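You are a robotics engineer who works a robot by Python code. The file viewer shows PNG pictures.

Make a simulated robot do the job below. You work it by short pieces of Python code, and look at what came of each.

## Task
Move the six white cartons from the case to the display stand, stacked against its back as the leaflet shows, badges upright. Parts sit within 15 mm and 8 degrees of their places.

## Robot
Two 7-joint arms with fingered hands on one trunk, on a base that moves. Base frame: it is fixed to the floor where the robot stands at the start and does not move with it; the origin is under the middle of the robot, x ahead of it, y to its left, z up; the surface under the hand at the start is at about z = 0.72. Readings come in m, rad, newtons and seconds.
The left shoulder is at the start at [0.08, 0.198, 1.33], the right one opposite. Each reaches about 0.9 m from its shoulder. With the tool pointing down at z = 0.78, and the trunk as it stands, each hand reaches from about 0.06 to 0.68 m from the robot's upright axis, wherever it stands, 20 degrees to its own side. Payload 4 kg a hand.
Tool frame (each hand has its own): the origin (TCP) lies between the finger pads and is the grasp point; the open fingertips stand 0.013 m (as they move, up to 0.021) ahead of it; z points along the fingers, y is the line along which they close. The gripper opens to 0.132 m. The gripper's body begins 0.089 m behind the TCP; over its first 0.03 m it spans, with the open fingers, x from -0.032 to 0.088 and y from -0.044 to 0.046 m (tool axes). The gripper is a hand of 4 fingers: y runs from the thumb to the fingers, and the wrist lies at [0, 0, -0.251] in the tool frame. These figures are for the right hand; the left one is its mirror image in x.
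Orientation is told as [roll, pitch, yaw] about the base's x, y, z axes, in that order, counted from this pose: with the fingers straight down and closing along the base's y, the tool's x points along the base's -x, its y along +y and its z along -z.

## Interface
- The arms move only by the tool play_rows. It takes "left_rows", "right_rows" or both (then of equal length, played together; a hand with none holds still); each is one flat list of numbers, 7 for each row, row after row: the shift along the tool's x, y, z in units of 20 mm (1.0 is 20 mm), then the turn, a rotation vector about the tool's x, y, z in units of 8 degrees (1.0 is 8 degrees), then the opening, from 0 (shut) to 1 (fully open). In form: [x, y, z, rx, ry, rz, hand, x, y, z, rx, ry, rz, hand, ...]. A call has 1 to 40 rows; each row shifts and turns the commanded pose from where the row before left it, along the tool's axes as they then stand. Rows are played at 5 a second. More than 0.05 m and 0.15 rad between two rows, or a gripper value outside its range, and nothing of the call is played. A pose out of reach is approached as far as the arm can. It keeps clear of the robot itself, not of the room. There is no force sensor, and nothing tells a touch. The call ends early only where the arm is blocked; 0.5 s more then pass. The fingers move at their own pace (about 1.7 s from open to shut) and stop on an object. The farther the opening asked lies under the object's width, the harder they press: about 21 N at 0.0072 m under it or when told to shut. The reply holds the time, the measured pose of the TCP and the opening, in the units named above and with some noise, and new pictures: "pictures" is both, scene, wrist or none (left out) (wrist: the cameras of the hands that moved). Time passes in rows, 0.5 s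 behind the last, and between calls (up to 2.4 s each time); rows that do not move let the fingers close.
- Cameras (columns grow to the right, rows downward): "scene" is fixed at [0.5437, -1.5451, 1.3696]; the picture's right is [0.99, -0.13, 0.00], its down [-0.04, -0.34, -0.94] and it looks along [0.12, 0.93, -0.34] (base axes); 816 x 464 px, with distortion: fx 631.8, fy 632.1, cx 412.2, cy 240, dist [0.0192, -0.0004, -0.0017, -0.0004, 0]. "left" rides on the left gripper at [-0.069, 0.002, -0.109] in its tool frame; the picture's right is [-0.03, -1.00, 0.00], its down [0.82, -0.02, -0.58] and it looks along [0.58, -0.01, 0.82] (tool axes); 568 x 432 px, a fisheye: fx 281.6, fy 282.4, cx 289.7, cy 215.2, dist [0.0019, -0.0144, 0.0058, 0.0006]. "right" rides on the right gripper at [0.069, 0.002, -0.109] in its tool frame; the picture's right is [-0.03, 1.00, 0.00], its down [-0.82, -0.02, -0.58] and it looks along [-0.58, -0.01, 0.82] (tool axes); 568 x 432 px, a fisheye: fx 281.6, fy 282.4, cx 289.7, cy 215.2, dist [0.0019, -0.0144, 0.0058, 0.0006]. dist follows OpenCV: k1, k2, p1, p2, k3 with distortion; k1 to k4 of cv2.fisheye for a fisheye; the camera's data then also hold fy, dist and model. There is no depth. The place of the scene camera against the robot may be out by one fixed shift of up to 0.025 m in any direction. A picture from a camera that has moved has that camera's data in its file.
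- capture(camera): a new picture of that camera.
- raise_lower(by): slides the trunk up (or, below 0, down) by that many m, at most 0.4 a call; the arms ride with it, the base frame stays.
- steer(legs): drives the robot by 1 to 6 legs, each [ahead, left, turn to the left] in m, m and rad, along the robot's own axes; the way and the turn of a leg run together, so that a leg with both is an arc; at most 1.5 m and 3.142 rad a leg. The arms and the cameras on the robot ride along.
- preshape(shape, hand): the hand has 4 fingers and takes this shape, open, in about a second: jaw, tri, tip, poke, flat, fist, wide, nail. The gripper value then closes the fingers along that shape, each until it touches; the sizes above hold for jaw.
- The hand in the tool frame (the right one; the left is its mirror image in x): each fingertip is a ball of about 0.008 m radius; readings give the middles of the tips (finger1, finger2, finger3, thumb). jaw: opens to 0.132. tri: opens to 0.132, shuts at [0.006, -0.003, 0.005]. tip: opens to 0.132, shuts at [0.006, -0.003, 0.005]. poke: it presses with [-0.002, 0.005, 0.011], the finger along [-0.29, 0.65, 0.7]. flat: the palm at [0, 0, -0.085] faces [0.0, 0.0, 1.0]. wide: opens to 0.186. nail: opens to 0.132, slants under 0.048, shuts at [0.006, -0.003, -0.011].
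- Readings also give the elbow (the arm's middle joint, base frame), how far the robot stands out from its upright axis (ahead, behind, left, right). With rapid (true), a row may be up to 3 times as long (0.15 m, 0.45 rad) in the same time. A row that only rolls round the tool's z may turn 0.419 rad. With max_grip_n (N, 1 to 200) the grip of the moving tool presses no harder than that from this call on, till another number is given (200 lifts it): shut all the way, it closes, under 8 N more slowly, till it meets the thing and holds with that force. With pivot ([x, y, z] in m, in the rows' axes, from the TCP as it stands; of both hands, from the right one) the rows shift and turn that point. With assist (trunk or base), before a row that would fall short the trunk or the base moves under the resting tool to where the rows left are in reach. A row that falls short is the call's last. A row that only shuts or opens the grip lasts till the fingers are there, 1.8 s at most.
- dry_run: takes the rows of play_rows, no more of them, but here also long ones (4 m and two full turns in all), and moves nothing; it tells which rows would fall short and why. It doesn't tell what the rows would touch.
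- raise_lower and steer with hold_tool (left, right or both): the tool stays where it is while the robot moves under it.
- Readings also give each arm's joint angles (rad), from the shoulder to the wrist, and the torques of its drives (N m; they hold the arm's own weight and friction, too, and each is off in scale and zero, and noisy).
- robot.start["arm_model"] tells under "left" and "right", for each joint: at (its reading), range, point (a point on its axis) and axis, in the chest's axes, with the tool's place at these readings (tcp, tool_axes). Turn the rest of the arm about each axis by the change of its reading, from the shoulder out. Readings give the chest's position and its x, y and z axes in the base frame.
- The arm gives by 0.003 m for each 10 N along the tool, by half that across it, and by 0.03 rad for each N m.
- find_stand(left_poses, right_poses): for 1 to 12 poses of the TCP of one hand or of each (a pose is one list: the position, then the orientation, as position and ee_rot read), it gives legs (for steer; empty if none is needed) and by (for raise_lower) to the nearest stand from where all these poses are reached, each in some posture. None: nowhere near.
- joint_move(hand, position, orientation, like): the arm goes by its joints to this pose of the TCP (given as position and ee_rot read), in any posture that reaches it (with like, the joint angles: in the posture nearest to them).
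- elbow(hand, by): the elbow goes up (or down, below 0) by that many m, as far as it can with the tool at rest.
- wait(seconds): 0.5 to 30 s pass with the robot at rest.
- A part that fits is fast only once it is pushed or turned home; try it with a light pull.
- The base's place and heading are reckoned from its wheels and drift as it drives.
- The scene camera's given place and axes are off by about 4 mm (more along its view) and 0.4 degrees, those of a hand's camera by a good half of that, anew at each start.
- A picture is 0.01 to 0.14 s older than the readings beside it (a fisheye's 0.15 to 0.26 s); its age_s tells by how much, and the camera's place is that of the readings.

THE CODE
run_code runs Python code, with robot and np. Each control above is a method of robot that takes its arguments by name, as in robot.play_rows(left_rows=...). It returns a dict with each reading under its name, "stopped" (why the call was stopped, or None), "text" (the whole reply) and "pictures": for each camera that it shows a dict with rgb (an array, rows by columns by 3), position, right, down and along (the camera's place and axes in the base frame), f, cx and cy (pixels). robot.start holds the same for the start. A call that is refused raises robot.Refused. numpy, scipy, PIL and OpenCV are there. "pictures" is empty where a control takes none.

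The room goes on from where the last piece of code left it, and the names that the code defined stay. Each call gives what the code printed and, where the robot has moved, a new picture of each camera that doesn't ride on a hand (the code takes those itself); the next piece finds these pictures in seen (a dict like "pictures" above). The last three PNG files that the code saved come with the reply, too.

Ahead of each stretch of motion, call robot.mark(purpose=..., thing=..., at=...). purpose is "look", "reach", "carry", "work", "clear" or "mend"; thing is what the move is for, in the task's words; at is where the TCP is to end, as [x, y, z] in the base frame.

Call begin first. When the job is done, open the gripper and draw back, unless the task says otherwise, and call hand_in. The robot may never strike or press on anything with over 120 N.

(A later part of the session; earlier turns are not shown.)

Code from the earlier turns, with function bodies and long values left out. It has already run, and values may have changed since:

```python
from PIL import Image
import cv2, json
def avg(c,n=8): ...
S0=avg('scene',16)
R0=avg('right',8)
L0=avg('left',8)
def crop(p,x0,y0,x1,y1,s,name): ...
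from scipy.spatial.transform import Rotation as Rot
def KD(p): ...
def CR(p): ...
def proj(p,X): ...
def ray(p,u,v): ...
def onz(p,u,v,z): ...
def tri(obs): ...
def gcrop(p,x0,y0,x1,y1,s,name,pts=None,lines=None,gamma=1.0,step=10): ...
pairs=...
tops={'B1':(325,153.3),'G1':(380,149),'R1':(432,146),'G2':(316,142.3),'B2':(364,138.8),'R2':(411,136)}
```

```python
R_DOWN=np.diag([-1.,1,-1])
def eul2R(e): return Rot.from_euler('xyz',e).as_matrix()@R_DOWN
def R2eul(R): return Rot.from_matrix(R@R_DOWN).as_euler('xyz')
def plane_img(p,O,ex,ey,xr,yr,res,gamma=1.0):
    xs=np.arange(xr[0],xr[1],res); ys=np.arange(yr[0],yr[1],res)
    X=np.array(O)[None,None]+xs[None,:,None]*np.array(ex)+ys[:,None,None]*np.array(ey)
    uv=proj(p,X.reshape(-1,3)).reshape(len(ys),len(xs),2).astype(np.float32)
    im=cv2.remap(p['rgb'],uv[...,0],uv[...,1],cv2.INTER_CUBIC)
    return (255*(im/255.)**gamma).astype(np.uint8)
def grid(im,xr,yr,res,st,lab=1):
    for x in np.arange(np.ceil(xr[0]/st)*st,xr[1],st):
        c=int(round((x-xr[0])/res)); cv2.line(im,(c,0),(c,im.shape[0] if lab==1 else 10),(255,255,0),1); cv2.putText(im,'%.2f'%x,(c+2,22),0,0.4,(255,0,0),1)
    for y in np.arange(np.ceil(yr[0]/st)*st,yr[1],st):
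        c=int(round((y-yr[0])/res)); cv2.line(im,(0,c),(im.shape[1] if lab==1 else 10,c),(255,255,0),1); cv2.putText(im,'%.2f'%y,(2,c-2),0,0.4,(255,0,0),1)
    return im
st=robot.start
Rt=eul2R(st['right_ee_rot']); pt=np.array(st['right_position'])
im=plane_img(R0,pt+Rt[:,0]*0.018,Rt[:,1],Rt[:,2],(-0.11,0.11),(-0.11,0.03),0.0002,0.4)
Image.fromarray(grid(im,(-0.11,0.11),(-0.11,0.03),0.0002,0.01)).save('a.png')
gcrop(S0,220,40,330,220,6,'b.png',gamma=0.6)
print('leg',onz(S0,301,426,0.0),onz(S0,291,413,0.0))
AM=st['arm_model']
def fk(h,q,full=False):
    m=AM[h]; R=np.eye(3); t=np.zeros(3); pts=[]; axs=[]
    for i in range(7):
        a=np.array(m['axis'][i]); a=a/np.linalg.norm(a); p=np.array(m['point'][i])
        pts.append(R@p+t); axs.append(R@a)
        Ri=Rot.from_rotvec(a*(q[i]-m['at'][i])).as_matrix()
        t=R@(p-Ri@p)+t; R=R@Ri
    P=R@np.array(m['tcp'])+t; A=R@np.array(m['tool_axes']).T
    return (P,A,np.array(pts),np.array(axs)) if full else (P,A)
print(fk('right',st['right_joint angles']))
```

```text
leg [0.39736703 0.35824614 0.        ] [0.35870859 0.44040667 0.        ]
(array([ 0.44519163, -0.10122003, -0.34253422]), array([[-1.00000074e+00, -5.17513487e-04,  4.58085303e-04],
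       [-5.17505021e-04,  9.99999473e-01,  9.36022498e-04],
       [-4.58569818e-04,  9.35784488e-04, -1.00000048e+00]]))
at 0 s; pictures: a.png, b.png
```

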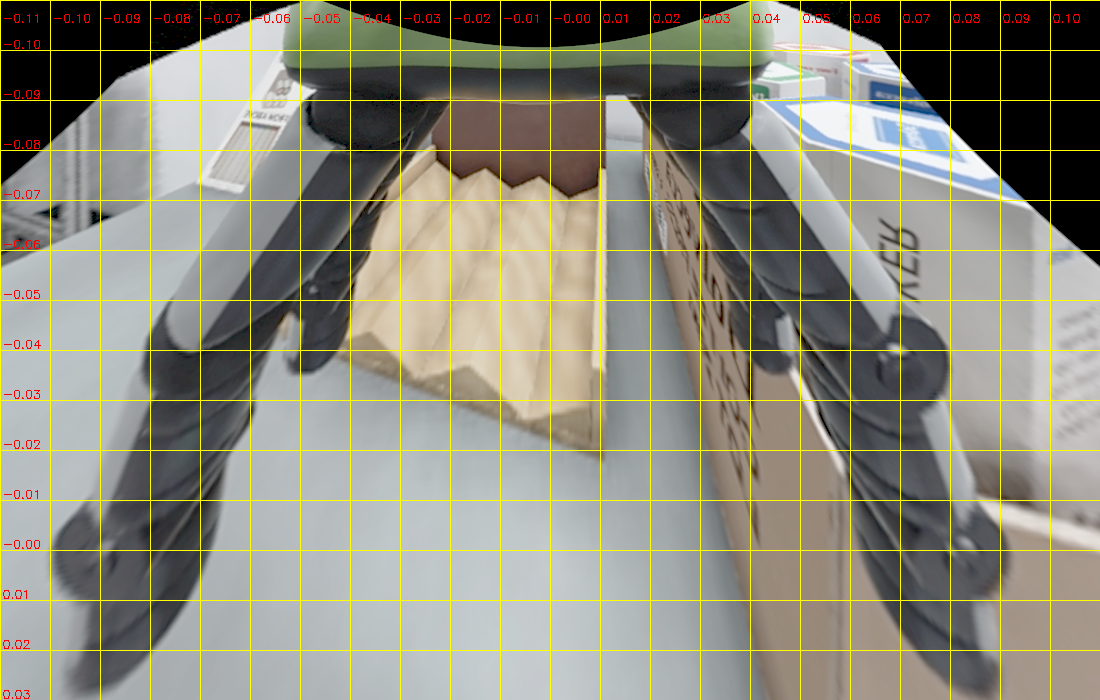

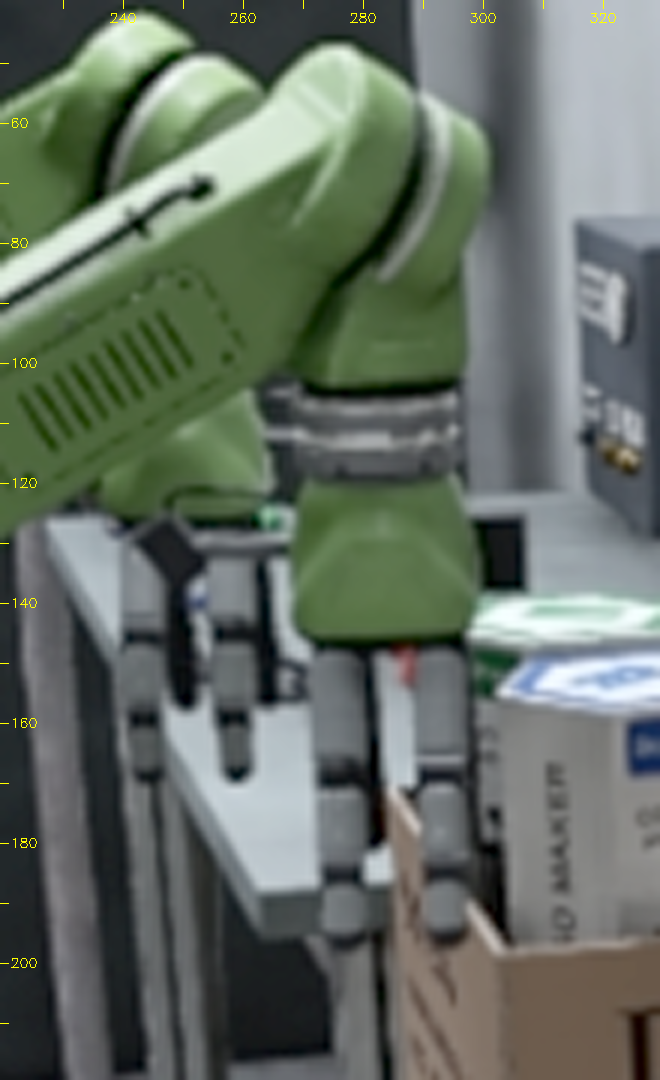

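```python
# top view: image up = +x, image right = -y
def topview(p,z,xr,yr,res,gamma=1.0,st=0.05):
    im=plane_img(p,[0,0,z],[0,-1,0],[-1,0,0],(-yr[1],-yr[0]),(-xr[1],-xr[0]),res,gamma)
    for y in np.arange(np.ceil(yr[0]/st)*st,yr[1],st):
        c=int(round((yr[1]-y)/res)); cv2.line(im,(c,0),(c,10),(255,255,0),1); cv2.putText(im,'%.2f'%y,(c-14,24),0,0.45,(255,0,255),1)
    for x in np.arange(np.ceil(xr[0]/st)*st,xr[1],st):
        c=int(round((xr[1]-x)/res)); cv2.line(im,(0,c),(10,c),(255,255,0),1); cv2.putText(im,'%.2f'%x,(12,c+4),0,0.45,(255,0,255),1)
    return im
Image.fromarray(topview(R0,1.02,(0.44,0.62),(0.0,0.18),0.0002,st=0.02)).save('a.png')
Image.fromarray(topview(S0,1.02,(0.42,0.92),(0.0,0.42),0.0005)).save('b.png')
Image.fromarray(topview(L0,0.30,(-0.1,0.4),(-0.35,0.35),0.0008)).save('c.png')
```

```text
at 0 s; pictures: a.png, b.png, c.png
```

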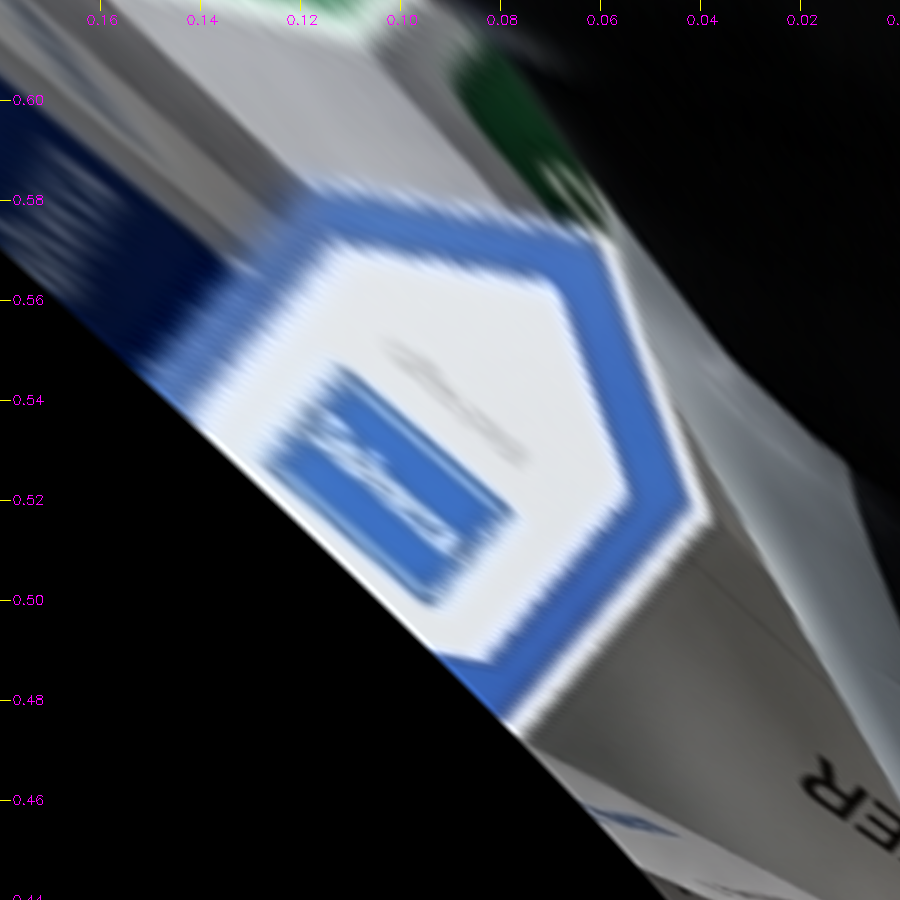

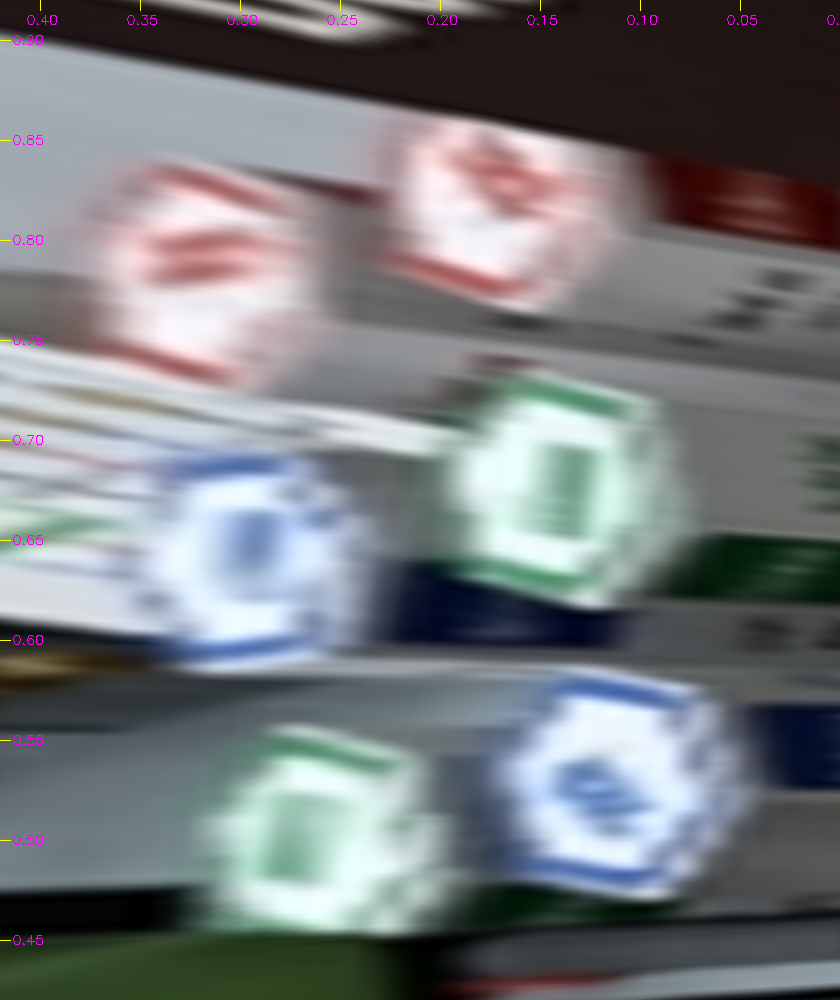

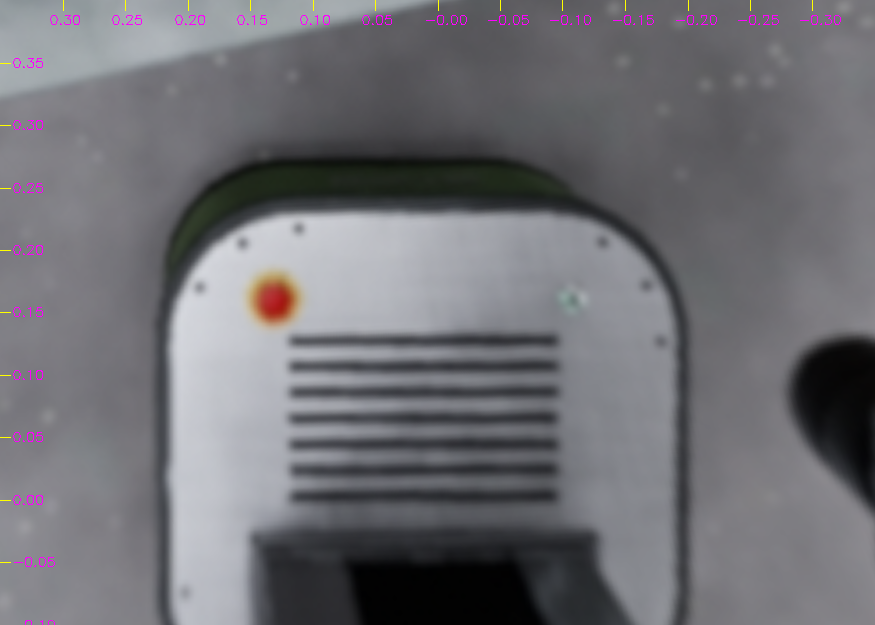

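```python
import time
def rodr(a,t):
    K=np.array([[0,-a[2],a[1]],[a[2],0,-a[0]],[-a[1],a[0],0]]); return np.eye(3)+np.sin(t)*K+(1-np.cos(t))*K@K
AMn={h:dict(ax=[np.array(a)/np.linalg.norm(a) for a in AM[h]['axis']],pt=np.array(AM[h]['point']),at=np.array(AM[h]['at']),tcp=np.array(AM[h]['tcp']),
   A=Rot.from_matrix(np.array(AM[h]['tool_axes']).T).as_matrix(),lo=np.array(AM[h]['range'])[:,0],hi=np.array(AM[h]['range'])[:,1]) for h in AM}
def fk(h,q,full=False):
    m=AMn[h]; R=np.eye(3); t=np.zeros(3); pts=[]; axs=[]
    for i in range(7):
        a=m['ax'][i]; p=m['pt'][i]
        pts.append(R@p+t); axs.append(R@a)
        Ri=rodr(a,q[i]-m['at'][i]); t=R@(p-Ri@p)+t; R=R@Ri
    P=R@m['tcp']+t; A=R@m['A']
    return (P,A,np.array(pts),np.array(axs)) if full else (P,A)
def logR(R): return cv2.Rodrigues(np.ascontiguousarray(R))[0].ravel()
def ik(h,P,R,q0,it=60,mar=0.02):
    m=AMn[h]; q=np.array(q0,float); lo=m['lo']+mar; hi=m['hi']-mar; q=np.clip(q,lo,hi)
    for k in range(it):
        p,A,pts,axs=fk(h,q,True)
        e=np.r_[P-p,0.3*logR(R@A.T)]
        if np.linalg.norm(e)<2e-4: break
        J=np.vstack([np.cross(axs,p-pts).T,0.3*axs.T]); w=np.ones(7)
        for rep in range(3):
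            Jw=J*w; dq=Jw.T@np.linalg.solve(Jw@Jw.T+1e-4*np.eye(6),e)
            bad=((q<=lo+1e-6)&(dq<0))|((q>=hi-1e-6)&(dq>0))
            if not bad.any(): break
            w[bad]=0
        n=np.abs(dq).max()
        if n>0.4: dq*=0.4/n
        q=np.clip(q+dq,lo,hi)
    return q,np.linalg.norm(e)
def Rz(a): return rodr(np.array([0,0,1.]),a)
def toChest(b,P,R):  # b=(x,y,th,h)
    Q=Rz(b[2]).T; return Q@(np.array(P)-[b[0],b[1],b[3]]),Q@R
def ikall(h,b,P,R,n=12,rng=np.random.default_rng(0)):
    m=AMn[h]; Pc,Rc=toChest(b,P,R); out=[]
    for i in range(n):
        q,e=ik(h,Pc,Rc,rng.uniform(m['lo'],m['hi']))
        if e<1e-3: out.append(q)
    return out
TH=np.radians(12.3); U=np.array([np.cos(TH),np.sin(TH),0]); V=np.array([-np.sin(TH),np.cos(TH),0]); Z=np.array([0,0,1.])
def Rpick(az): # right hand: tool x along azimuth az, z down
    x=np.array([np.cos(az),np.sin(az),0]); z=-Z; return np.stack([x,np.cross(z,x),z],1)
Rplace=np.stack([Z,np.cross(U,Z),U],1)
C={'B1':(0.528,0.097,139),'G1':(0.676,0.133,-104),'R1':(0.822,0.160,-45),'G2':(0.500,0.245,76),'B2':(0.641,0.281,-30),'R2':(0.783,0.310,10)}
np.set_printoptions(precision=3,suppress=True,linewidth=170)
for h in [1.33,1.42]:
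  for b in [(0,0,0,h),(0.1,0.0,0,h)]:
    print(b)
    for nm,P,R in [('pickB1',[0.528,0.097,0.995],Rpick(np.radians(139))),('liftB1',[0.528,0.097,1.22],Rpick(np.radians(139))),('place',U*0.54-V*0.349+Z*0.80,Rplace),('retreat',U*0.44-V*0.349+Z*0.80,Rplace),('top',U*0.44-V*0.349+Z*1.0,Rplace)]:
        s=ikall('right',b,P,R,16); print(' ',nm,len(s))
        for q in s[:4]: print('     ',q)
```

```text
(0, 0, 0, 1.33)
  pickB1 2
      [-0.581  0.409  1.253  0.087  0.764 -2.178  0.489]
      [-0.581  0.47   0.716  0.817  2.015  2.675  1.74 ]
  liftB1 0
  place 12
      [ 0.287  0.039  0.028  0.923  2.584 -0.87  -0.709]
      [ 0.287  0.157 -0.222  1.066  2.572 -0.86  -0.7  ]
      [ 0.287  0.261 -0.415  1.148 -1.016  0.867  1.98 ]
      [ 0.287  0.027  0.055  0.904  2.587 -0.872 -0.712]
  retreat 8
      [ 0.521 -0.042 -0.316  1.369 -1.32   1.042  2.111]
      [ 0.521 -0.049 -0.303  1.363  2.38  -1.042 -0.471]
      [ 0.521 -0.1   -0.204  1.316  2.378 -1.04  -0.47 ]
      [ 0.521 -0.03  -0.338  1.378  2.381 -1.042 -0.472]
  top 9
      [ 0.52  -0.629  0.415  1.828  1.746 -0.857  0.291]
      [ 0.52  -0.204 -0.402  2.27   1.692 -0.862  0.367]
      [ 0.52  -0.503  0.181  1.969  1.71  -0.86   0.341]
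      [ 0.52  -0.849  0.815  1.558 -1.745  0.857  2.848]
(0.1, 0.0, 0, 1.33)
  pickB1 4
      [-0.701 -0.086  1.583  0.387  0.919 -2.411  0.764]
      [-0.701 -0.006  1.229  0.822  1.242 -2.803  1.087]
      [-0.701 -0.047  1.362  0.675  1.098 -2.64   0.943]
      [-0.701 -0.087  1.62   0.331  0.892 -2.373  0.737]
  liftB1 0
  place 10
      [ 0.432 -0.466  0.569  0.801 -1.165  1.043  1.945]
      [ 0.432 -0.248  0.035  1.21  -1.208  0.975  2.063]
      [ 0.432 -0.015 -0.429  1.444  2.45  -0.973 -0.558]
      [ 0.432 -0.477  0.605  0.765  2.545 -1.051 -0.645]
  retreat 5
      [ 0.913 -0.51   0.241  1.195 -1.709  1.446  2.032]
      [ 0.913 -0.26  -0.279  1.495 -1.717  1.436  2.067]
      [ 0.913 -0.385 -0.027  1.365 -1.715  1.437  2.062]
      [ 0.913 -0.544  0.319  1.139  2.269 -1.451 -0.289]
  top 8
      [ 0.911 -0.524 -0.241  2.327 -1.941  1.328  2.759]
      [ 0.912 -0.626 -0.042  2.226  1.949 -1.329  0.359]
      [ 0.91  -0.436 -0.42   2.412 -1.937  1.327  2.753]
      [ 0.912 -0.757  0.202  2.092 -1.929  1.329  2.731]
(0, 0, 0, 1.42)
  pickB1 6
      [-0.581  0.822 -0.304  1.392  2.184  2.465  1.909]
      [-0.581  0.577  0.208  1.098  2.224  2.412  1.949]
      [-0.581  0.394  0.717  0.653  0.778 -2.202  0.503]
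      [-0.581  0.473  0.466  0.896  0.858 -2.324  0.582]
  liftB1 5
      [-0.58   0.62   1.222  0.203  1.246 -2.807  0.97 ]
      [-0.58   0.619  1.213  0.219  1.876  2.829  1.601]
      [-0.58   0.629  1.265  0.121  1.984  2.711  1.708]
      [-0.58   0.62   1.22   0.206  1.25  -2.811  0.974]
  place 0
  retreat 0
  top 8
      [ 0.52  -0.307 -0.112  1.802 -1.601  0.878  2.638]
      [ 0.52  -0.522  0.319  1.55   2.044 -0.888 -0.093]
      [ 0.52  -0.481  0.237  1.602 -1.575  0.885  2.598]
      [ 0.52  -0.996  1.599  0.327 -1.283  1.092  2.009]
(0.1, 0.0, 0, 1.42)
  pickB1 7
      [-0.701 -0.131  1.497  0.293  0.684 -2.04   0.529]
      [-0.701  0.136  0.612  1.24   1.095 -2.637  0.941]
      [-0.701 -0.041  1.048  0.854  0.889 -2.369  0.734]
      [-0.701  0.086  0.725  1.15   2.102  2.571  1.947]
  liftB1 0
  place 0
  retreat 6
      [ 0.914 -0.069 -0.026  0.619  2.442 -1.617 -0.606]
      [ 0.914  0.021 -0.223  0.739  2.437 -1.611 -0.597]
      [ 0.913 -0.136  0.211  0.388 -1.666  1.647  1.5  ]
      [ 0.914 -0.111  0.333  0.148  2.503 -1.697 -0.717]
  top 6
      [ 0.912 -0.364 -0.421  2.075  2.082 -1.352  0.073]
      [ 0.912 -0.964  0.762  1.37   2.144 -1.375 -0.05 ]
      [ 0.912 -0.518 -0.115  1.929 -1.824  1.351  2.458]
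      [ 0.912 -0.59   0.027  1.852  2.083 -1.352  0.072]
at 0 s; pictures: none, as the robot has not moved
```

```python
m=AMn['right']
# planar chain sampling
q=np.array(m['at']); q[0]=0
def planar(q2,q3,q4):
    qq=q.copy(); qq[1:4]=[q2,q3,q4]
    p,A,pts,axs=fk('right',qq,True); return pts,axs
pts,axs=planar(0,0,0); print(pts,axs)
from itertools import product
a0=[np.arctan2(*(pts[j]-pts[i])[[2,0]]) for i,j in [(1,2),(2,3),(3,5)]]; L=[np.linalg.norm(pts[j]-pts[i]) for i,j in [(1,2),(2,3),(3,5)]]
fa=np.arctan2(axs[4][2],axs[4][0]); print(np.degrees(a0),L,np.degrees(fa))
g=np.meshgrid(*[np.linspace(m['lo'][i]+.02,m['hi'][i]-.02,110) for i in (1,2,3)],indexing='ij')
s1=g[0];s2=s1+g[1];s3=s2+g[2]
wx=L[0]*np.cos(a0[0]+s1)+L[1]*np.cos(a0[1]+s2)+L[2]*np.cos(a0[2]+s3)
wz=L[0]*np.sin(a0[0]+s1)+L[1]*np.sin(a0[1]+s2)+L[2]*np.sin(a0[2]+s3)
el=np.degrees(fa+s3)
for d in np.arange(0.2,0.66,0.025):
    sel=(abs(wx-d)<0.004)
    out=[]
    for lim in [27.5,37.5,47.5]:
        s=sel&(el<lim); out.append(wz[s].max()+1.43-0.251 if s.any() else np.nan)
    s=sel&(el<27.5)
    print(round(d,3),np.round(out,3),'min',(wz[s].min()+1.43-0.251).round(3) if s.any() else None)
```

```text
[[ 0.078 -0.198  0.1  ]
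 [ 0.078 -0.198  0.   ]
 [ 0.079 -0.198 -0.168]
 [ 0.115 -0.198 -0.336]
 [ 0.079 -0.198 -0.433]
 [ 0.079 -0.198 -0.641]
 [ 0.017 -0.198 -0.608]] [[ 0.001  0.    -1.   ]
 [-0.    -1.    -0.   ]
 [-0.    -1.    -0.   ]
 [-0.    -1.    -0.   ]
 [ 0.001  0.    -1.   ]
 [-0.833  0.236 -0.501]
 [-0.883  0.     0.469]]
[-89.935 -77.809 -96.678] [np.float64(0.16795395202257077), np.float64(0.17180584972578788), np.float64(0.30718583951738393)] -89.93522308685391
0.2 [1.056 1.116 1.177] min 0.563
0.225 [1.066 1.131 1.171] min 0.571
0.25 [1.086 1.129 1.173] min 0.581
0.275 [1.078 1.13  1.177] min 0.592
0.3 [1.08  1.128 1.185] min 0.604
0.325 [1.087 1.137 1.195] min 0.618
0.35 [1.089 1.15  1.208] min 0.633
0.375 [1.099 1.158 1.231] min 0.649
0.4 [1.113 1.185 1.265] min 0.668
0.425 [1.135 1.212 1.314] min 0.688
0.45 [1.161 1.251 1.402] min 0.711
0.475 [1.208 1.318 1.611] min 0.736
0.5 [1.237 1.341 1.59 ] min 0.764
0.525 [1.255 1.551 1.561] min 0.796
0.55 [1.271 1.524 1.525] min 0.833
0.575 [1.473 1.483 1.483] min 0.875
0.6 [1.428 1.43  1.43 ] min 0.928
0.625 [1.36 1.36 1.36] min 0.998
0.65 [1.213 1.213 1.213] min 1.145
at 0 s; pictures: none, as the robot has not moved
```

```python
def toolcam(p,st,h='right'):
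    R=eul2R(st[h+'_ee_rot']); t=np.array(st[h+'_position']); q=dict(p)
    q['position']=R.T@(p['position']-t)
    for k in ['right','down','along']: q[k]=R.T@p[k]
    return q
rs=[robot.capture(camera='right') for i in range(5)]
print(rs[0].keys()); print(rs[0]['text'][:600])
T0=toolcam(R0,st); print(T0['position'],CR(T0))
T0['position']=np.array([0.069,0.002,-0.109])
def sph(p,c,r):
    d=np.array(c)-p['position']; n=d/np.linalg.norm(d); a=np.cross(n,[0,1,0.1]); a/=np.linalg.norm(a); b=np.cross(n,a)
    t=np.linspace(0,2*np.pi,25); P=np.array(c)+r*(np.outer(np.cos(t),a)+np.outer(np.sin(t),b)); return [(P[i],P[i+1]) for i in range(24)]
Ls=[]
for sx in (1,-1):
  for sy in (1,-1):
    for (y,z,r) in [(0.074,0.005,0.008),(0.071,-0.02,0.009),(0.0615,-0.05,0.010)]:
        Ls+=sph(T0,[0.018*sx,y*sy,z],r)
gcrop(T0,370,120,530,390,4,'a.png',lines=Ls,gamma=0.45)
gcrop(T0,60,120,220,390,4,'b.png',lines=Ls,gamma=0.45)
```

```text
dict_keys(['stopped', 'text', 'taken', 'pictures'])
taken
[ 0.07 -0.   -0.11] [[-0.025  1.    -0.002]
 [-0.816 -0.022 -0.578]
 [-0.578 -0.013  0.816]]
at 0 s; pictures: a.png, b.png
```

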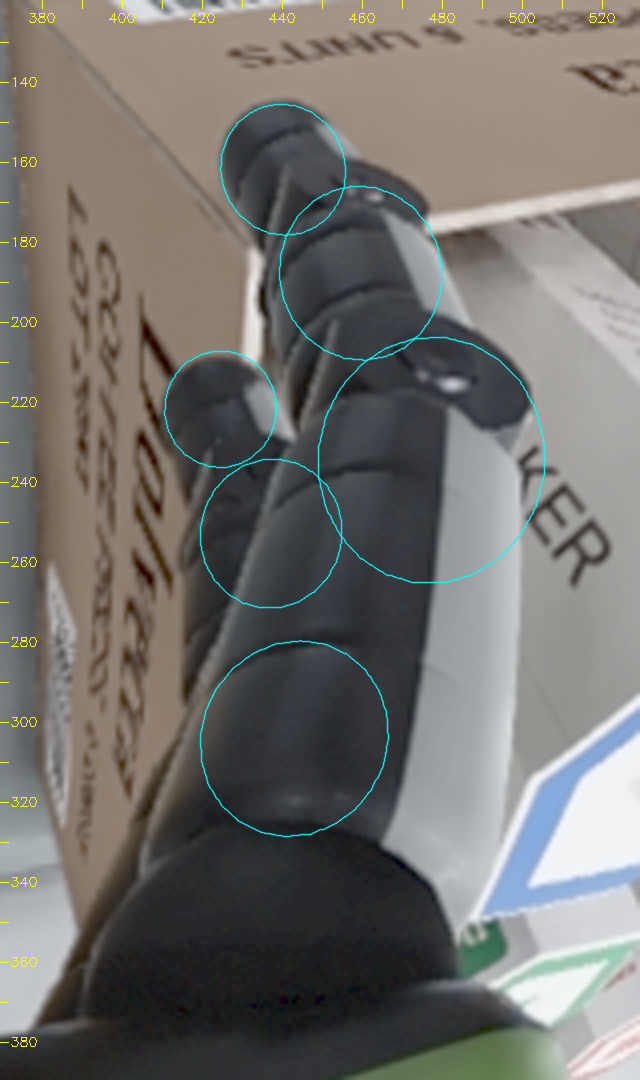

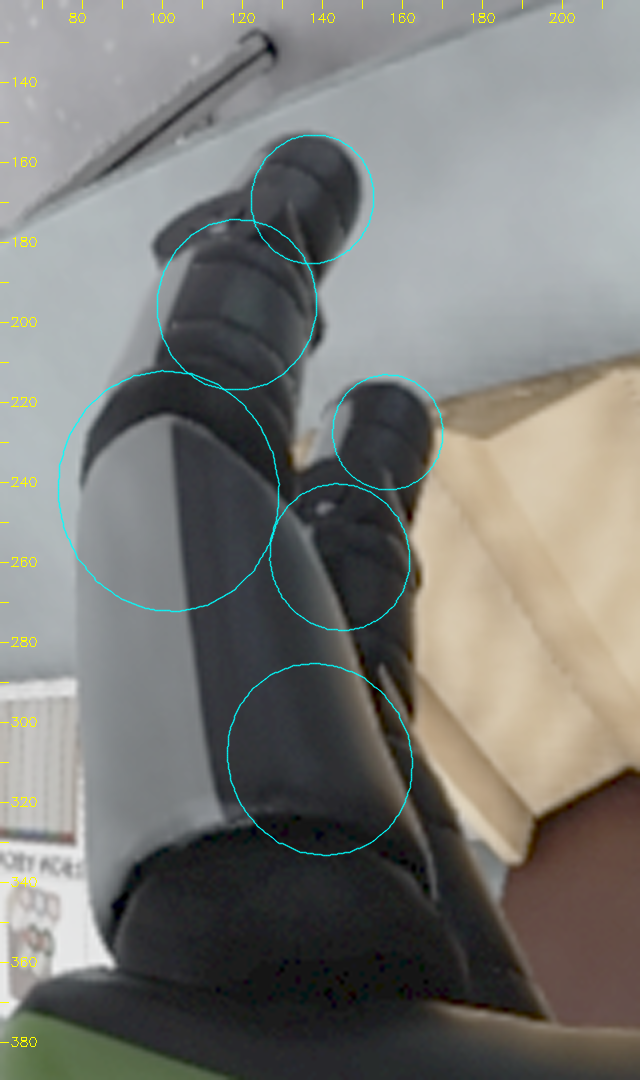

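```python
from scipy.interpolate import PchipInterpolator
from scipy.spatial.transform import Slerp
from scipy.ndimage import gaussian_filter1d
LAST=dict(robot.start); CMD={}
def upd(r):
    global LAST
    LAST=r; return r
def meas(h='right',r=None):
    r=r or LAST; return np.array(r[h+'_position']),eul2R(r[h+'_ee_rot'])
def dense(wps,n=60):
    # wps: list of (P,R,g); PCHIP through positions and quaternions
    P=np.array([w[0] for w in wps],float); Q=np.array([Rot.from_matrix(w[1]).as_quat() for w in wps]); G=np.array([w[2] for w in wps],float)
    for i in range(1,len(Q)):
        if Q[i]@Q[i-1]<0: Q[i]*=-1
    d=[max(np.linalg.norm(P[i+1]-P[i]),0.3*np.linalg.norm(logR(wps[i][1].T@wps[i+1][1])),1e-3) for i in range(len(P)-1)]
    s=np.r_[0,np.cumsum(d)]; t=np.linspace(0,s[-1],n*len(d))
    Pd=PchipInterpolator(s,P)(t); Qd=PchipInterpolator(s,Q)(t); Gd=np.interp(t,s,G)
    return Pd,Rot.from_quat(Qd),Gd
def path(wps,v=0.035,w=0.11,n=None,ease=(2,2)):
    Pd,Rd,Gd=dense(wps)
    dp=np.linalg.norm(np.diff(Pd,axis=0),axis=1); dr=(Rd[:-1].inv()*Rd[1:]).magnitude()
    c=np.r_[0,np.cumsum(np.maximum(dp/v,dr/w)+1e-9)]
    N=n or int(np.ceil(c[-1]+(ease[0]+ease[1])/2))
    N=max(N,2); k=np.arange(N)+0.5
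    sp=np.minimum(1,np.minimum((k+.25)/(ease[0]+.5),(N-k+.25)/(ease[1]+.5)))
    tt=np.cumsum(sp)/sp.sum()*c[-1]; idx=np.interp(tt,c,np.arange(len(c)))
    sl=Slerp(np.arange(len(c)),Rd)(idx).as_matrix()
    return [(np.array([np.interp(i,np.arange(len(c)),Pd[:,j]) for j in range(3)]),sl[a],float(np.interp(i,np.arange(len(c)),Gd))) for a,i in enumerate(idx)]
def rows(P,R,poses):
    out=[]
    for p,r,g in poses:
        out+=list(R.T@(p-P)/0.02)+list(logR(R.T@r)/np.radians(8))+[float(np.clip(g,0,1))]; P,R=p,r
    return [float(x) for x in out]
def show(r,h='right'):
    print('stopped',r['stopped'],'t',r['time'],'pos',r[h+'_position'],'rot',r[h+'_ee_rot'],'w',r[h+'_gripper_width'])
    print('  q',r[h+'_joint angles'],'tq',r[h+'_joint torques']); print('  base',r['robot x, y, heading'],'chest',r['chest position'],'trunk',r['trunk travel left (down, up)'])
pl,Rl=meas('left'); pr,Rr=meas('right')
lw=[(pl,Rl,1),(np.array([0.28,0.32,pl[2]]),Rz(0.45)@Rl,1),(np.array([0.20,0.42,pl[2]]),Rz(0.95)@Rl,1)]
rw=[(pr,Rr,1),(np.array([0.47,-0.03,1.04]),Rpick(np.radians(175)),1)]
lp=path(lw); rp=path(rw,n=len(lp)); print(len(lp))
d=robot.dry_run(left_rows=rows(pl,Rl,lp),right_rows=rows(pr,Rr,rp)); print(d)
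print(onz(L0,65,245,0.0),onz(L0,65,245,0.7),onz(L0,85,138,0.85),onz(S0,262,188,0.85),tri([(S0,262,188),(L0,85,138)]))
```

```text
12
{'stopped': None, 'text': "left hand would fall short: row 3, 4, 5, 6, 7, 8, 9, 10, 11, 12 (row 3: the arm would meet the robot's body; short by 0.015 m and 0.035 rad; another posture of the arm reaches the last pose; with assist the robot looks for a place from which the rows are in reach)\nleft fingertips at the last pose, as now bent (base frame): [[0.148, 0.478, 0.982], [0.127, 0.448, 0.982], [0.248, 0.362, 0.982], [0.269, 0.392, 0.982]]\nright fingertips at the last pose, as now bent (base frame): [[0.457, 0.043, 1.035], [0.493, 0.04, 1.036], [0.48, -0.107, 1.035], [0.444, -0.104, 1.035]]", 'left hand would fall short': "row 3, 4, 5, 6, 7, 8, 9, 10, 11, 12 (row 3: the arm would meet the robot's body; short by 0.015 m and 0.035 rad; another posture of the arm reaches the last pose; with assist the robot looks for a place from which the rows are in reach)", 'left fingertips at the last pose, as now bent (base frame)': [[0.148, 0.478, 0.982], [0.127, 0.448, 0.982], [0.248, 0.362, 0.982], [0.269, 0.392, 0.982]], 'right fingertips at the last pose, as now bent (base frame)': [[0.457, 0.043, 1.035], [0.493, 0.04, 1.036], [0.48, -0.107, 1.035], [0.444, -0.104, 1.035]], 'pictures': {}}
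[-0.645  1.686  0.   ] [0.033 0.722 0.7  ] [0.34  0.397 0.85 ] [0.325 0.417 0.85 ] (array([0.334, 0.394, 0.855]), [array([2.2, 0.4]), array([0.8, 6.1])])
at 0 s; pictures: scene
```

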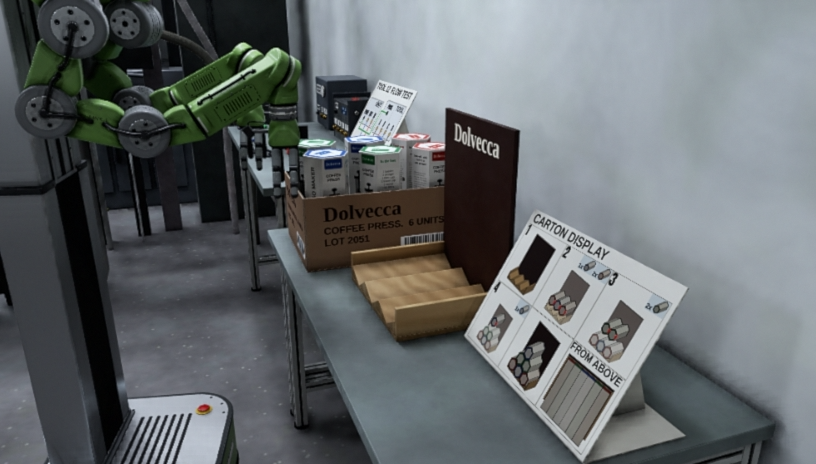

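```python
def dr(**k):
    d=robot.dry_run(**k); return [(a,b) for a,b in d.items() if 'short' in a or a=='stopped' and b] or 'ok'
for end,dz in [((0.24,0.55),0),((0.20,0.56),0),((0.26,0.58),0),((0.15,0.6),0)]:
    lw=[(pl,Rl,1),(np.array([0.385,0.30,pl[2]]),Rz(0.4)@Rl,1),(np.array([0.35,0.46,pl[2]]),Rz(0.8)@Rl,1),(np.array([*end,pl[2]+dz]),Rz(1.2)@Rl,1)]
    lp=path(lw,v=0.045,w=0.14); print(end,len(lp),dr(left_rows=rows(pl,Rl,lp)))
```

```text
(0.24, 0.55) 12 [('left hand would fall short', "row 3, 4, 5, 6, 7, 8, 9, 10, 11, 12 (row 3: the arm would meet the robot's body; short by 0.032 m and 0.087 rad; another posture of the arm reaches the last pose; with assist the robot looks for a place from which the rows are in reach)")]
(0.2, 0.56) 13 [('left hand would fall short', "row 3, 4, 5, 6, 7, 8, 9, 10, 11, 12, 13 (row 3: the arm would meet the robot's body; short by 0.03 m and 0.087 rad; another posture of the arm reaches the last pose; with assist the robot looks for a place from which the rows are in reach)")]
(0.26, 0.58) 12 [('left hand would fall short', "row 3, 4, 5, 6, 7, 8, 9, 10, 11, 12 (row 3: the arm would meet the robot's body; short by 0.032 m and 0.087 rad; another posture of the arm reaches the last pose; with assist the robot looks for a place from which the rows are in reach)")]
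(0.15, 0.6) 15 [('left hand would fall short', "row 3, 4, 5, 6, 7, 8, 9, 10, 11, 12, 13, 14, 15 (row 3: the arm would meet the robot's body; short by 0.028 m and 0.087 rad; another posture of the arm reaches the last pose; with assist the robot looks for a place from which the rows are in reach)")]
at 0 s; pictures: scene
```

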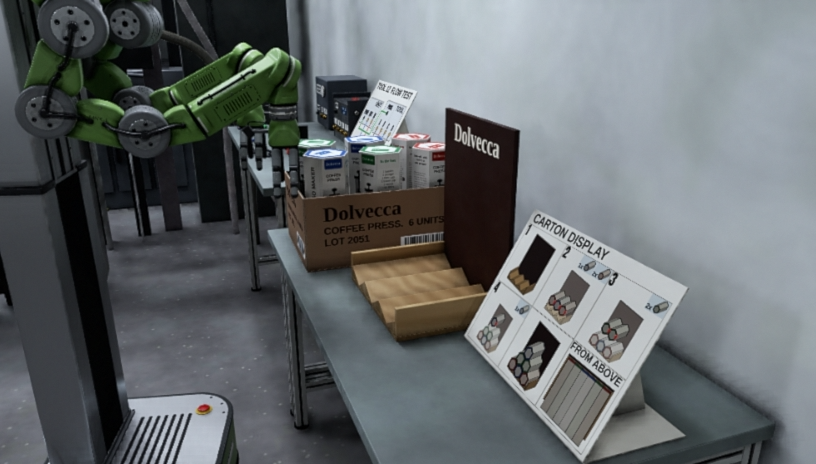

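```python
for x1,end in [(0.42,(0.24,0.58)),(0.45,(0.24,0.60)),(0.47,(0.24,0.62)),(0.47,(0.2,0.62))]:
    lw=[(pl,Rl,1),(np.array([x1,0.24,pl[2]]),Rz(0.15)@Rl,1),(np.array([x1-0.02,0.42,pl[2]]),Rz(0.6)@Rl,1),(np.array([*end,pl[2]]),Rz(1.2)@Rl,1)]
    lp=path(lw,v=0.045,w=0.14); print(x1,end,len(lp),dr(left_rows=rows(pl,Rl,lp)))
```

```text
0.42 (0.24, 0.58) 14 ok
0.45 (0.24, 0.6) 15 ok
0.47 (0.24, 0.62) 16 ok
0.47 (0.2, 0.62) 17 ok
at 0 s; pictures: scene
```

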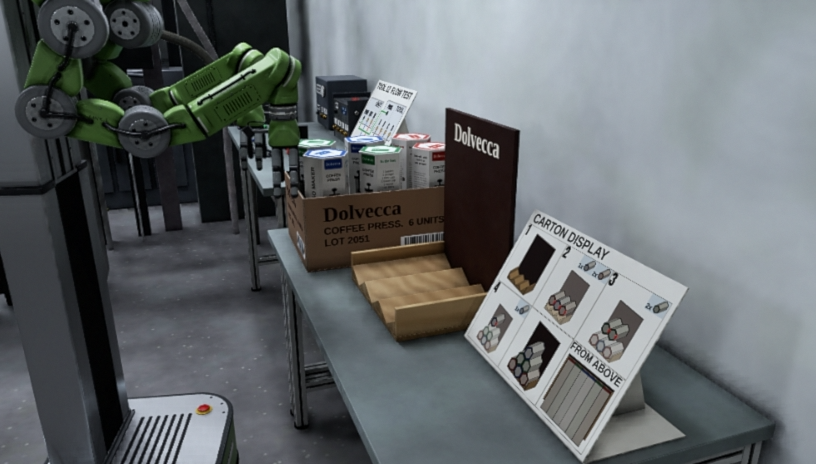

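```python
robot.mark(purpose='reach',thing='blue carton (near, front of the case)',at=[0.528,0.097,1.005])
r=upd(robot.raise_lower(by=0.095)); show(r); print(r['left_position'])
R1=avg('right',6); print(R1['position'])
Image.fromarray(R1['rgb']).resize((1136,864),Image.BICUBIC).save('a.png')
```

```text
stopped None t 1.7 pos [0.4483, -0.1013, 1.0812] rot [-0.001, 0.003, 0.0] w 0.1319
  q [-0.257, -0.438, 1.508, 0.991, 1.843, 2.864, 0.529] tq [-0.69, 7.74, 12.91, 6.4, -0.02, 0.23, -0.02]
  base [0.0015, 0.0004, -0.005] chest [0.0021, 0.0006, 1.4234] trunk [-0.835, 0.005]
[0.3468, 0.1753, 1.0812]
[ 0.379 -0.101  1.192]
at 2 s; pictures: scene, a.png
```

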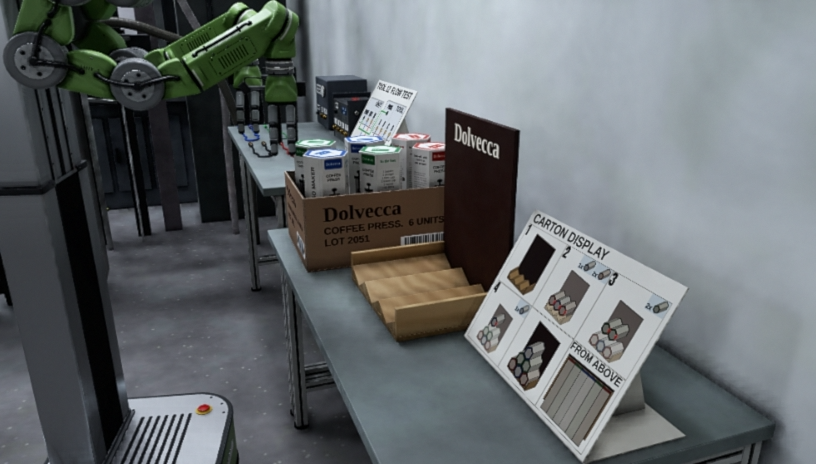

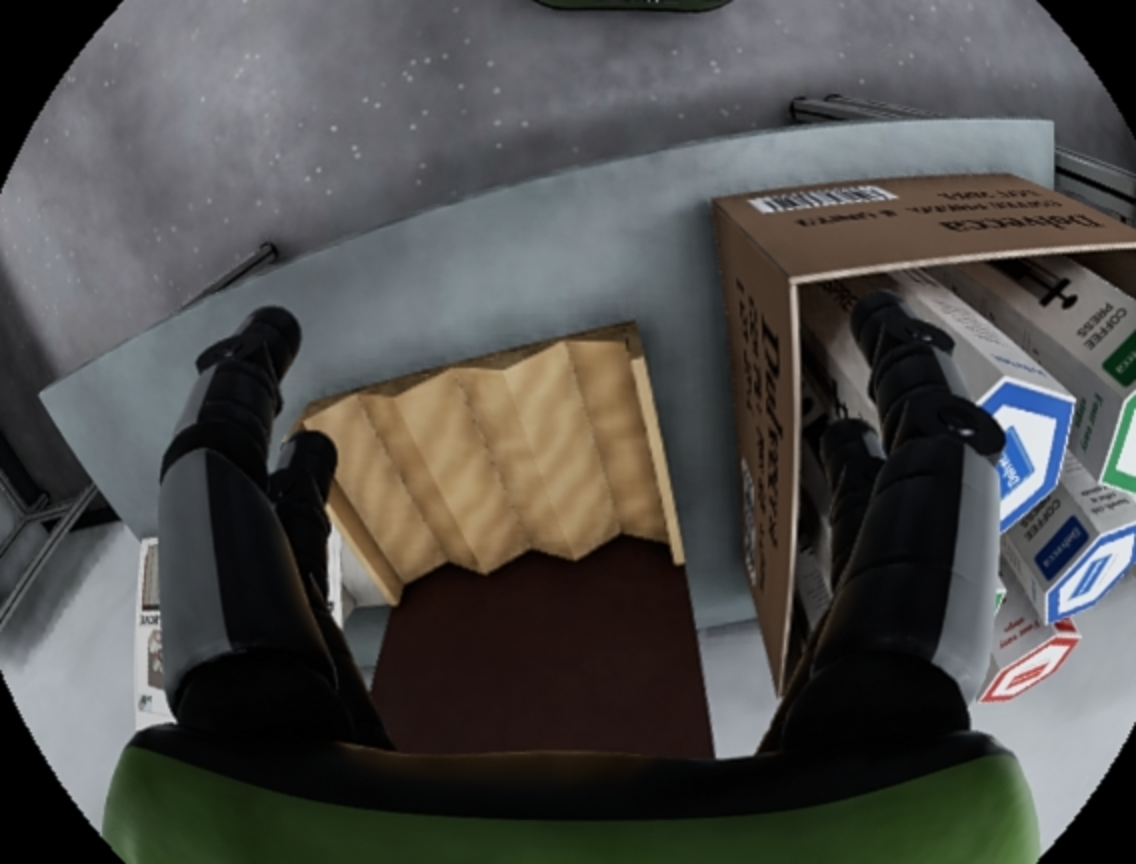

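```python
CMD['left']=(np.array([0.3472,0.175,1.0815]),R_DOWN.copy()); CMD['right']=(np.array([0.448,-0.1005,1.0815]),R_DOWN.copy())
pl,Rl=CMD['left']; pr,Rr=CMD['right']
lw=[(pl,Rl,1),(np.array([0.42,0.24,pl[2]]),Rz(0.15)@Rl,1),(np.array([0.40,0.42,pl[2]]),Rz(0.6)@Rl,1),(np.array([0.24,0.58,pl[2]]),Rz(1.2)@Rl,1)]
lp=path(lw,v=0.045,w=0.14)
rw=[(pr,Rr,1),(np.array([0.50,-0.02,1.095]),Rpick(np.radians(165)),0.97),(np.array([0.528,0.097,1.09]),Rpick(np.radians(139)),0.93)]
rp=path(rw,n=len(lp),ease=(6,3))
L_,R_=rows(pl,Rl,lp),rows(pr,Rr,rp)
d=dr(left_rows=L_,right_rows=R_); print(d)
if d=='ok':
    r=upd(robot.play_rows(left_rows=L_,right_rows=R_)); show(r); print(r['left_position'],r['right_fingertips'])
    CMD['left']=lp[-1][:2]; CMD['right']=rp[-1][:2]
    R2=avg('right',6)
    Image.fromarray(R2['rgb']).resize((1136,864),Image.BICUBIC).save('a.png')
    Image.fromarray(topview(R2,1.018,(0.42,0.92),(0.0,0.42),0.0005)).save('b.png')
```

```text
ok
stopped None t 5.7 pos [0.5264, 0.0968, 1.0902] rot [-0.005, 0.0, -0.715] w 0.1222
  q [-0.581, 0.398, 0.892, 0.667, 2.105, 2.564, 1.833] tq [-0.59, 17.0, 13.11, 6.58, 0.05, 0.25, 0.0]
  base [0.0015, 0.0004, -0.005] chest [0.0025, 0.0019, 1.4276] trunk [-0.835, 0.005]
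[0.2373, 0.5803, 1.0821] [[0.0185, 0.0697, 0.0052], [-0.018, 0.0681, 0.0052], [-0.0185, -0.0706, 0.005], [0.0185, -0.0688, 0.0062]]
at 6 s; pictures: scene, a.png, b.png
```

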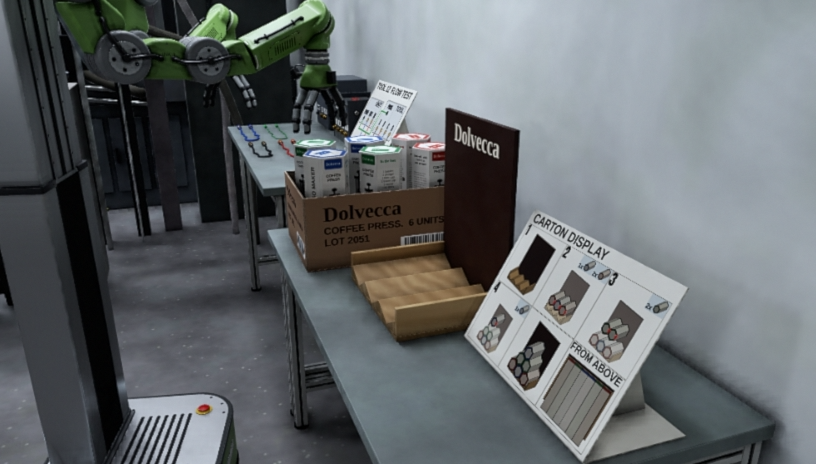

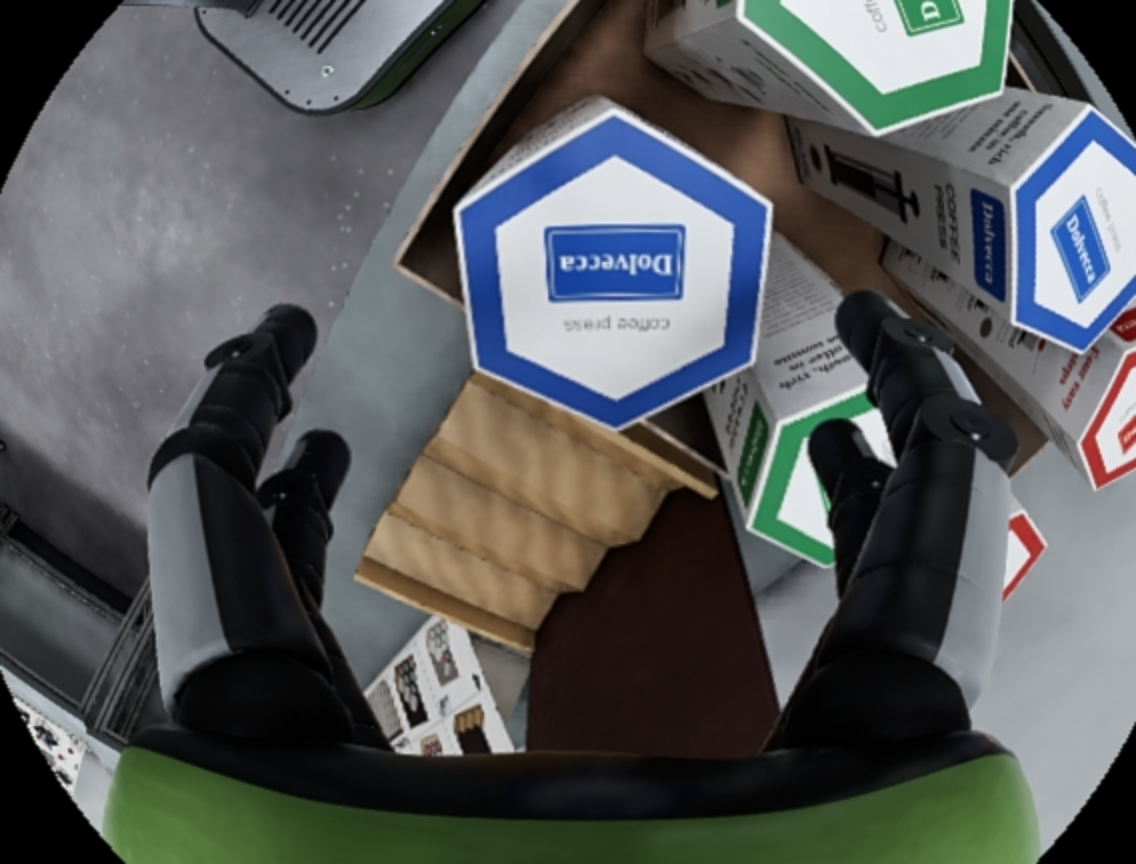

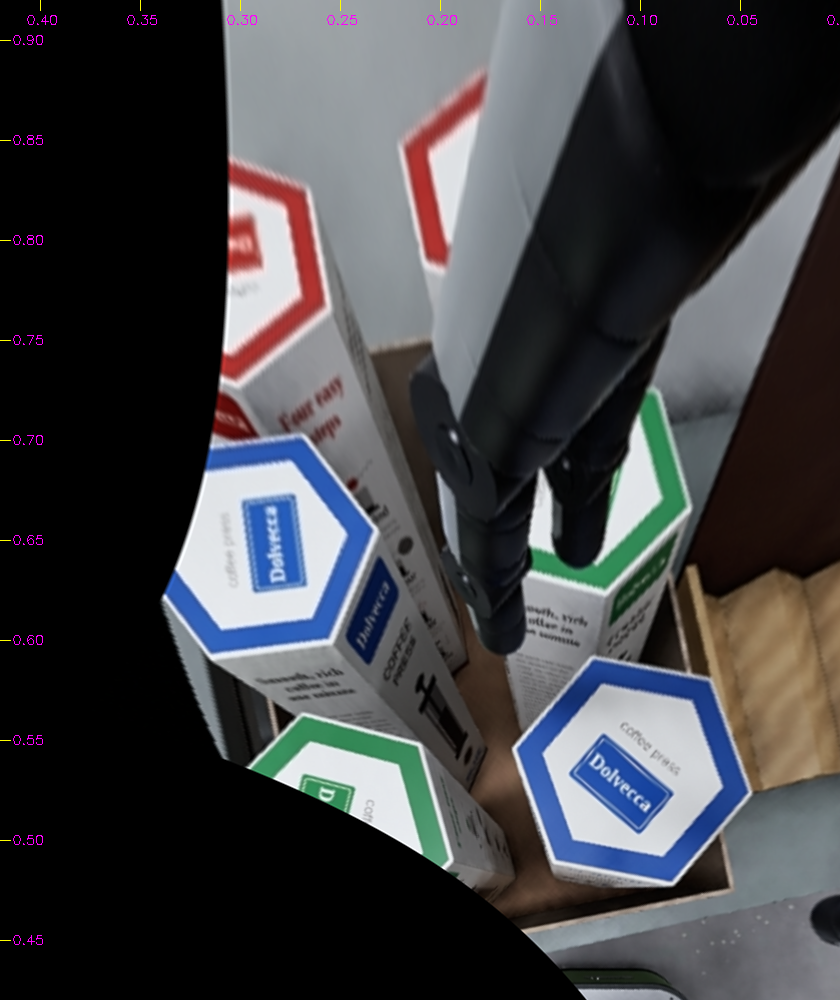

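```python
from scipy.ndimage import map_coordinates, gaussian_filter
# nominal camera mount in the tool frame
CAMP=np.array([0.069,0.002,-0.109]); 
CAMR=Rot.from_matrix(CR(T0)).as_matrix()
def corr(p,c):  # c: shift(3) and rotvec(3) in camera axes
    q=dict(p); M=CR(p); q['position']=p['position']+M.T@np.array(c[:3]); M2=Rot.from_rotvec(c[3:6]).as_matrix().T@M
    q['right'],q['down'],q['along']=M2; return q
def fingermask(p):
    m=np.zeros(p['rgb'].shape[:2],np.uint8)
    if p['model']!='fisheye': return m
    g=cv2.GaussianBlur(p['rgb'],(0,0),1)
    polyL=np.array([[148,146],[165,160],[160,205],[180,212],[178,260],[178,300],[205,372],[55,432],[45,400],[70,355],[68,230],[95,170],[125,148]])
    polyR=np.array([[428,138],[455,142],[483,165],[515,215],[510,300],[495,358],[525,400],[530,432],[372,372],[408,300],[398,215],[425,203],[410,158]])
    cv2.fillPoly(m,[polyL,polyR],1); m[366:]=1
    yy,xx=np.mgrid[:m.shape[0],:m.shape[1]]; m[np.hypot(xx-289.7,yy-215.2)>290]=1
    return m
def edge_obs(p,segs,mask=None,rng=3.0,step=3.0,thr=4,sig=0.7):
    img=gaussian_filter(p['rgb'].astype(float),(sig,sig,0)); H,W=img.shape[:2]; out=[]
    for k,(A,B) in enumerate(segs):
        if A is None: continue
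        a,b=proj(p,[A,B]); n=max(2,int(np.linalg.norm(a-b)/step))
        for t in np.linspace(0.12,0.88,min(n,25)):
            X=A+(B-A)*t; u,u2=proj(p,[X,X+(B-A)*0.01]); d=u2-u; d/=np.linalg.norm(d); nn=np.array([-d[1],d[0]])
            if not(5<u[0]<W-5 and 5<u[1]<H-5): continue
            if mask is not None and mask[int(u[1]),int(u[0])]: continue
            s=np.arange(-rng-0.5,rng+0.51,0.25); pr=0
            for o in (-1,0,1):
                q=u+o*d+s[:,None]*nn; pr=pr+np.stack([map_coordinates(img[...,c],[q[:,1],q[:,0]],order=1) for c in range(3)],1)/3
            g=np.linalg.norm(pr[4:]-pr[:-4],axis=1)/np.sqrt(3); ss=s[2:-2]; i=g.argmax()
            if g[i]<thr or i in(0,len(g)-1): continue
            lo,hi=max(0,i-3),min(len(g),i+4); w=np.maximum(g[lo:hi]-0.7*g[i],0); e=(w*ss[lo:hi]).sum()/w.sum()
            out.append((k,t,*(u+e*nn),*nn))
    return np.array(out).reshape(-1,6)
def edge_res(p,segs,ob):
    if len(ob)==0: return np.zeros(0)
    k=ob[:,0].astype(int); A=np.array([segs[i][0] for i in k]); B=np.array([segs[i][1] for i in k])
    return ((proj(p,A+(B-A)*ob[:,1:2])-ob[:,2:4])*ob[:,4:6]).sum(1)
def stand_segs(s,which='all'):
    x,y,th,zr,pit,D,zt,t,z0,dg,ztop=s
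    u=np.array([np.cos(th),np.sin(th),0]); v=np.array([-u[1],u[0],0]); O=np.array([x,y,0]) # O: middle of the back face
    f=lambda a,b,z:O+a*u+b*v+z*Z
    bs=np.arange(-3,4)*pit/2; zs=[zr if i%2==0 else zr-dg for i in range(7)]; S={}
    for i in range(6):
        S['zb%d'%i]=(f(0,bs[i],zs[i]),f(0,bs[i+1],zs[i+1])); S['zf%d'%i]=(f(-D,bs[i],zs[i]),f(-D,bs[i+1],zs[i+1]))
    w=1.5*pit
    for nm,sg in(('L',1),('R',-1)):
        S['ro'+nm]=(f(-D,sg*(w+t),zt),f(0,sg*(w+t),zt)); S['ri'+nm]=(f(-D,sg*w,zt),f(0,sg*w,zt))
        S['rf'+nm]=(f(-D,sg*(w+t),z0),f(-D,sg*(w+t),zt)); S['bd'+nm]=(f(0,sg*(w+t),zt),f(0,sg*(w+t),ztop))
    S['fb']=(f(-D,-w-t,z0),f(-D,w+t,z0)); S['sbR']=(f(-D,-w-t,z0),f(-D*0.45,-w-t,z0)); S['top']=(f(0,-w-t,ztop),f(0,w+t,ztop))
    for i in (2,4): S['rg%d'%i]=(f(-D,bs[i],zr),f(0,bs[i],zr))
    return S if which=='all' else [S[k] for k in which]
def hexv(c,az,r,z): return np.array([[c[0]+r*np.cos(az+k*np.pi/3),c[1]+r*np.sin(az+k*np.pi/3),z] for k in range(6)])
def hexsegs(c,az,r,z):
    v=hexv(c,az,r,z); return [(v[k],v[(k+1)%6]) for k in range(6)]
s0=np.array([0.8636,-0.169,TH,0.771,0.107,0.249,0.803,0.008,0.727,0.031,1.15])
for p,n,box in [(R1,'a.png',(130,150,370,380)),(R2,'b.png',(165,40,400,380))]:
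    gcrop(p,*box,4,n,lines=list(stand_segs(s0).values())+hexsegs((0.534,0.104),np.radians(-41),0.060,1.018),gamma=0.7)
gcrop(S0,290,95,530,350,4,'c.png',lines=list(stand_segs(s0).values())+hexsegs((0.534,0.104),np.radians(-41),0.060,1.018),gamma=0.7)
```

```text
at 6 s; pictures: a.png, b.png, c.png
```

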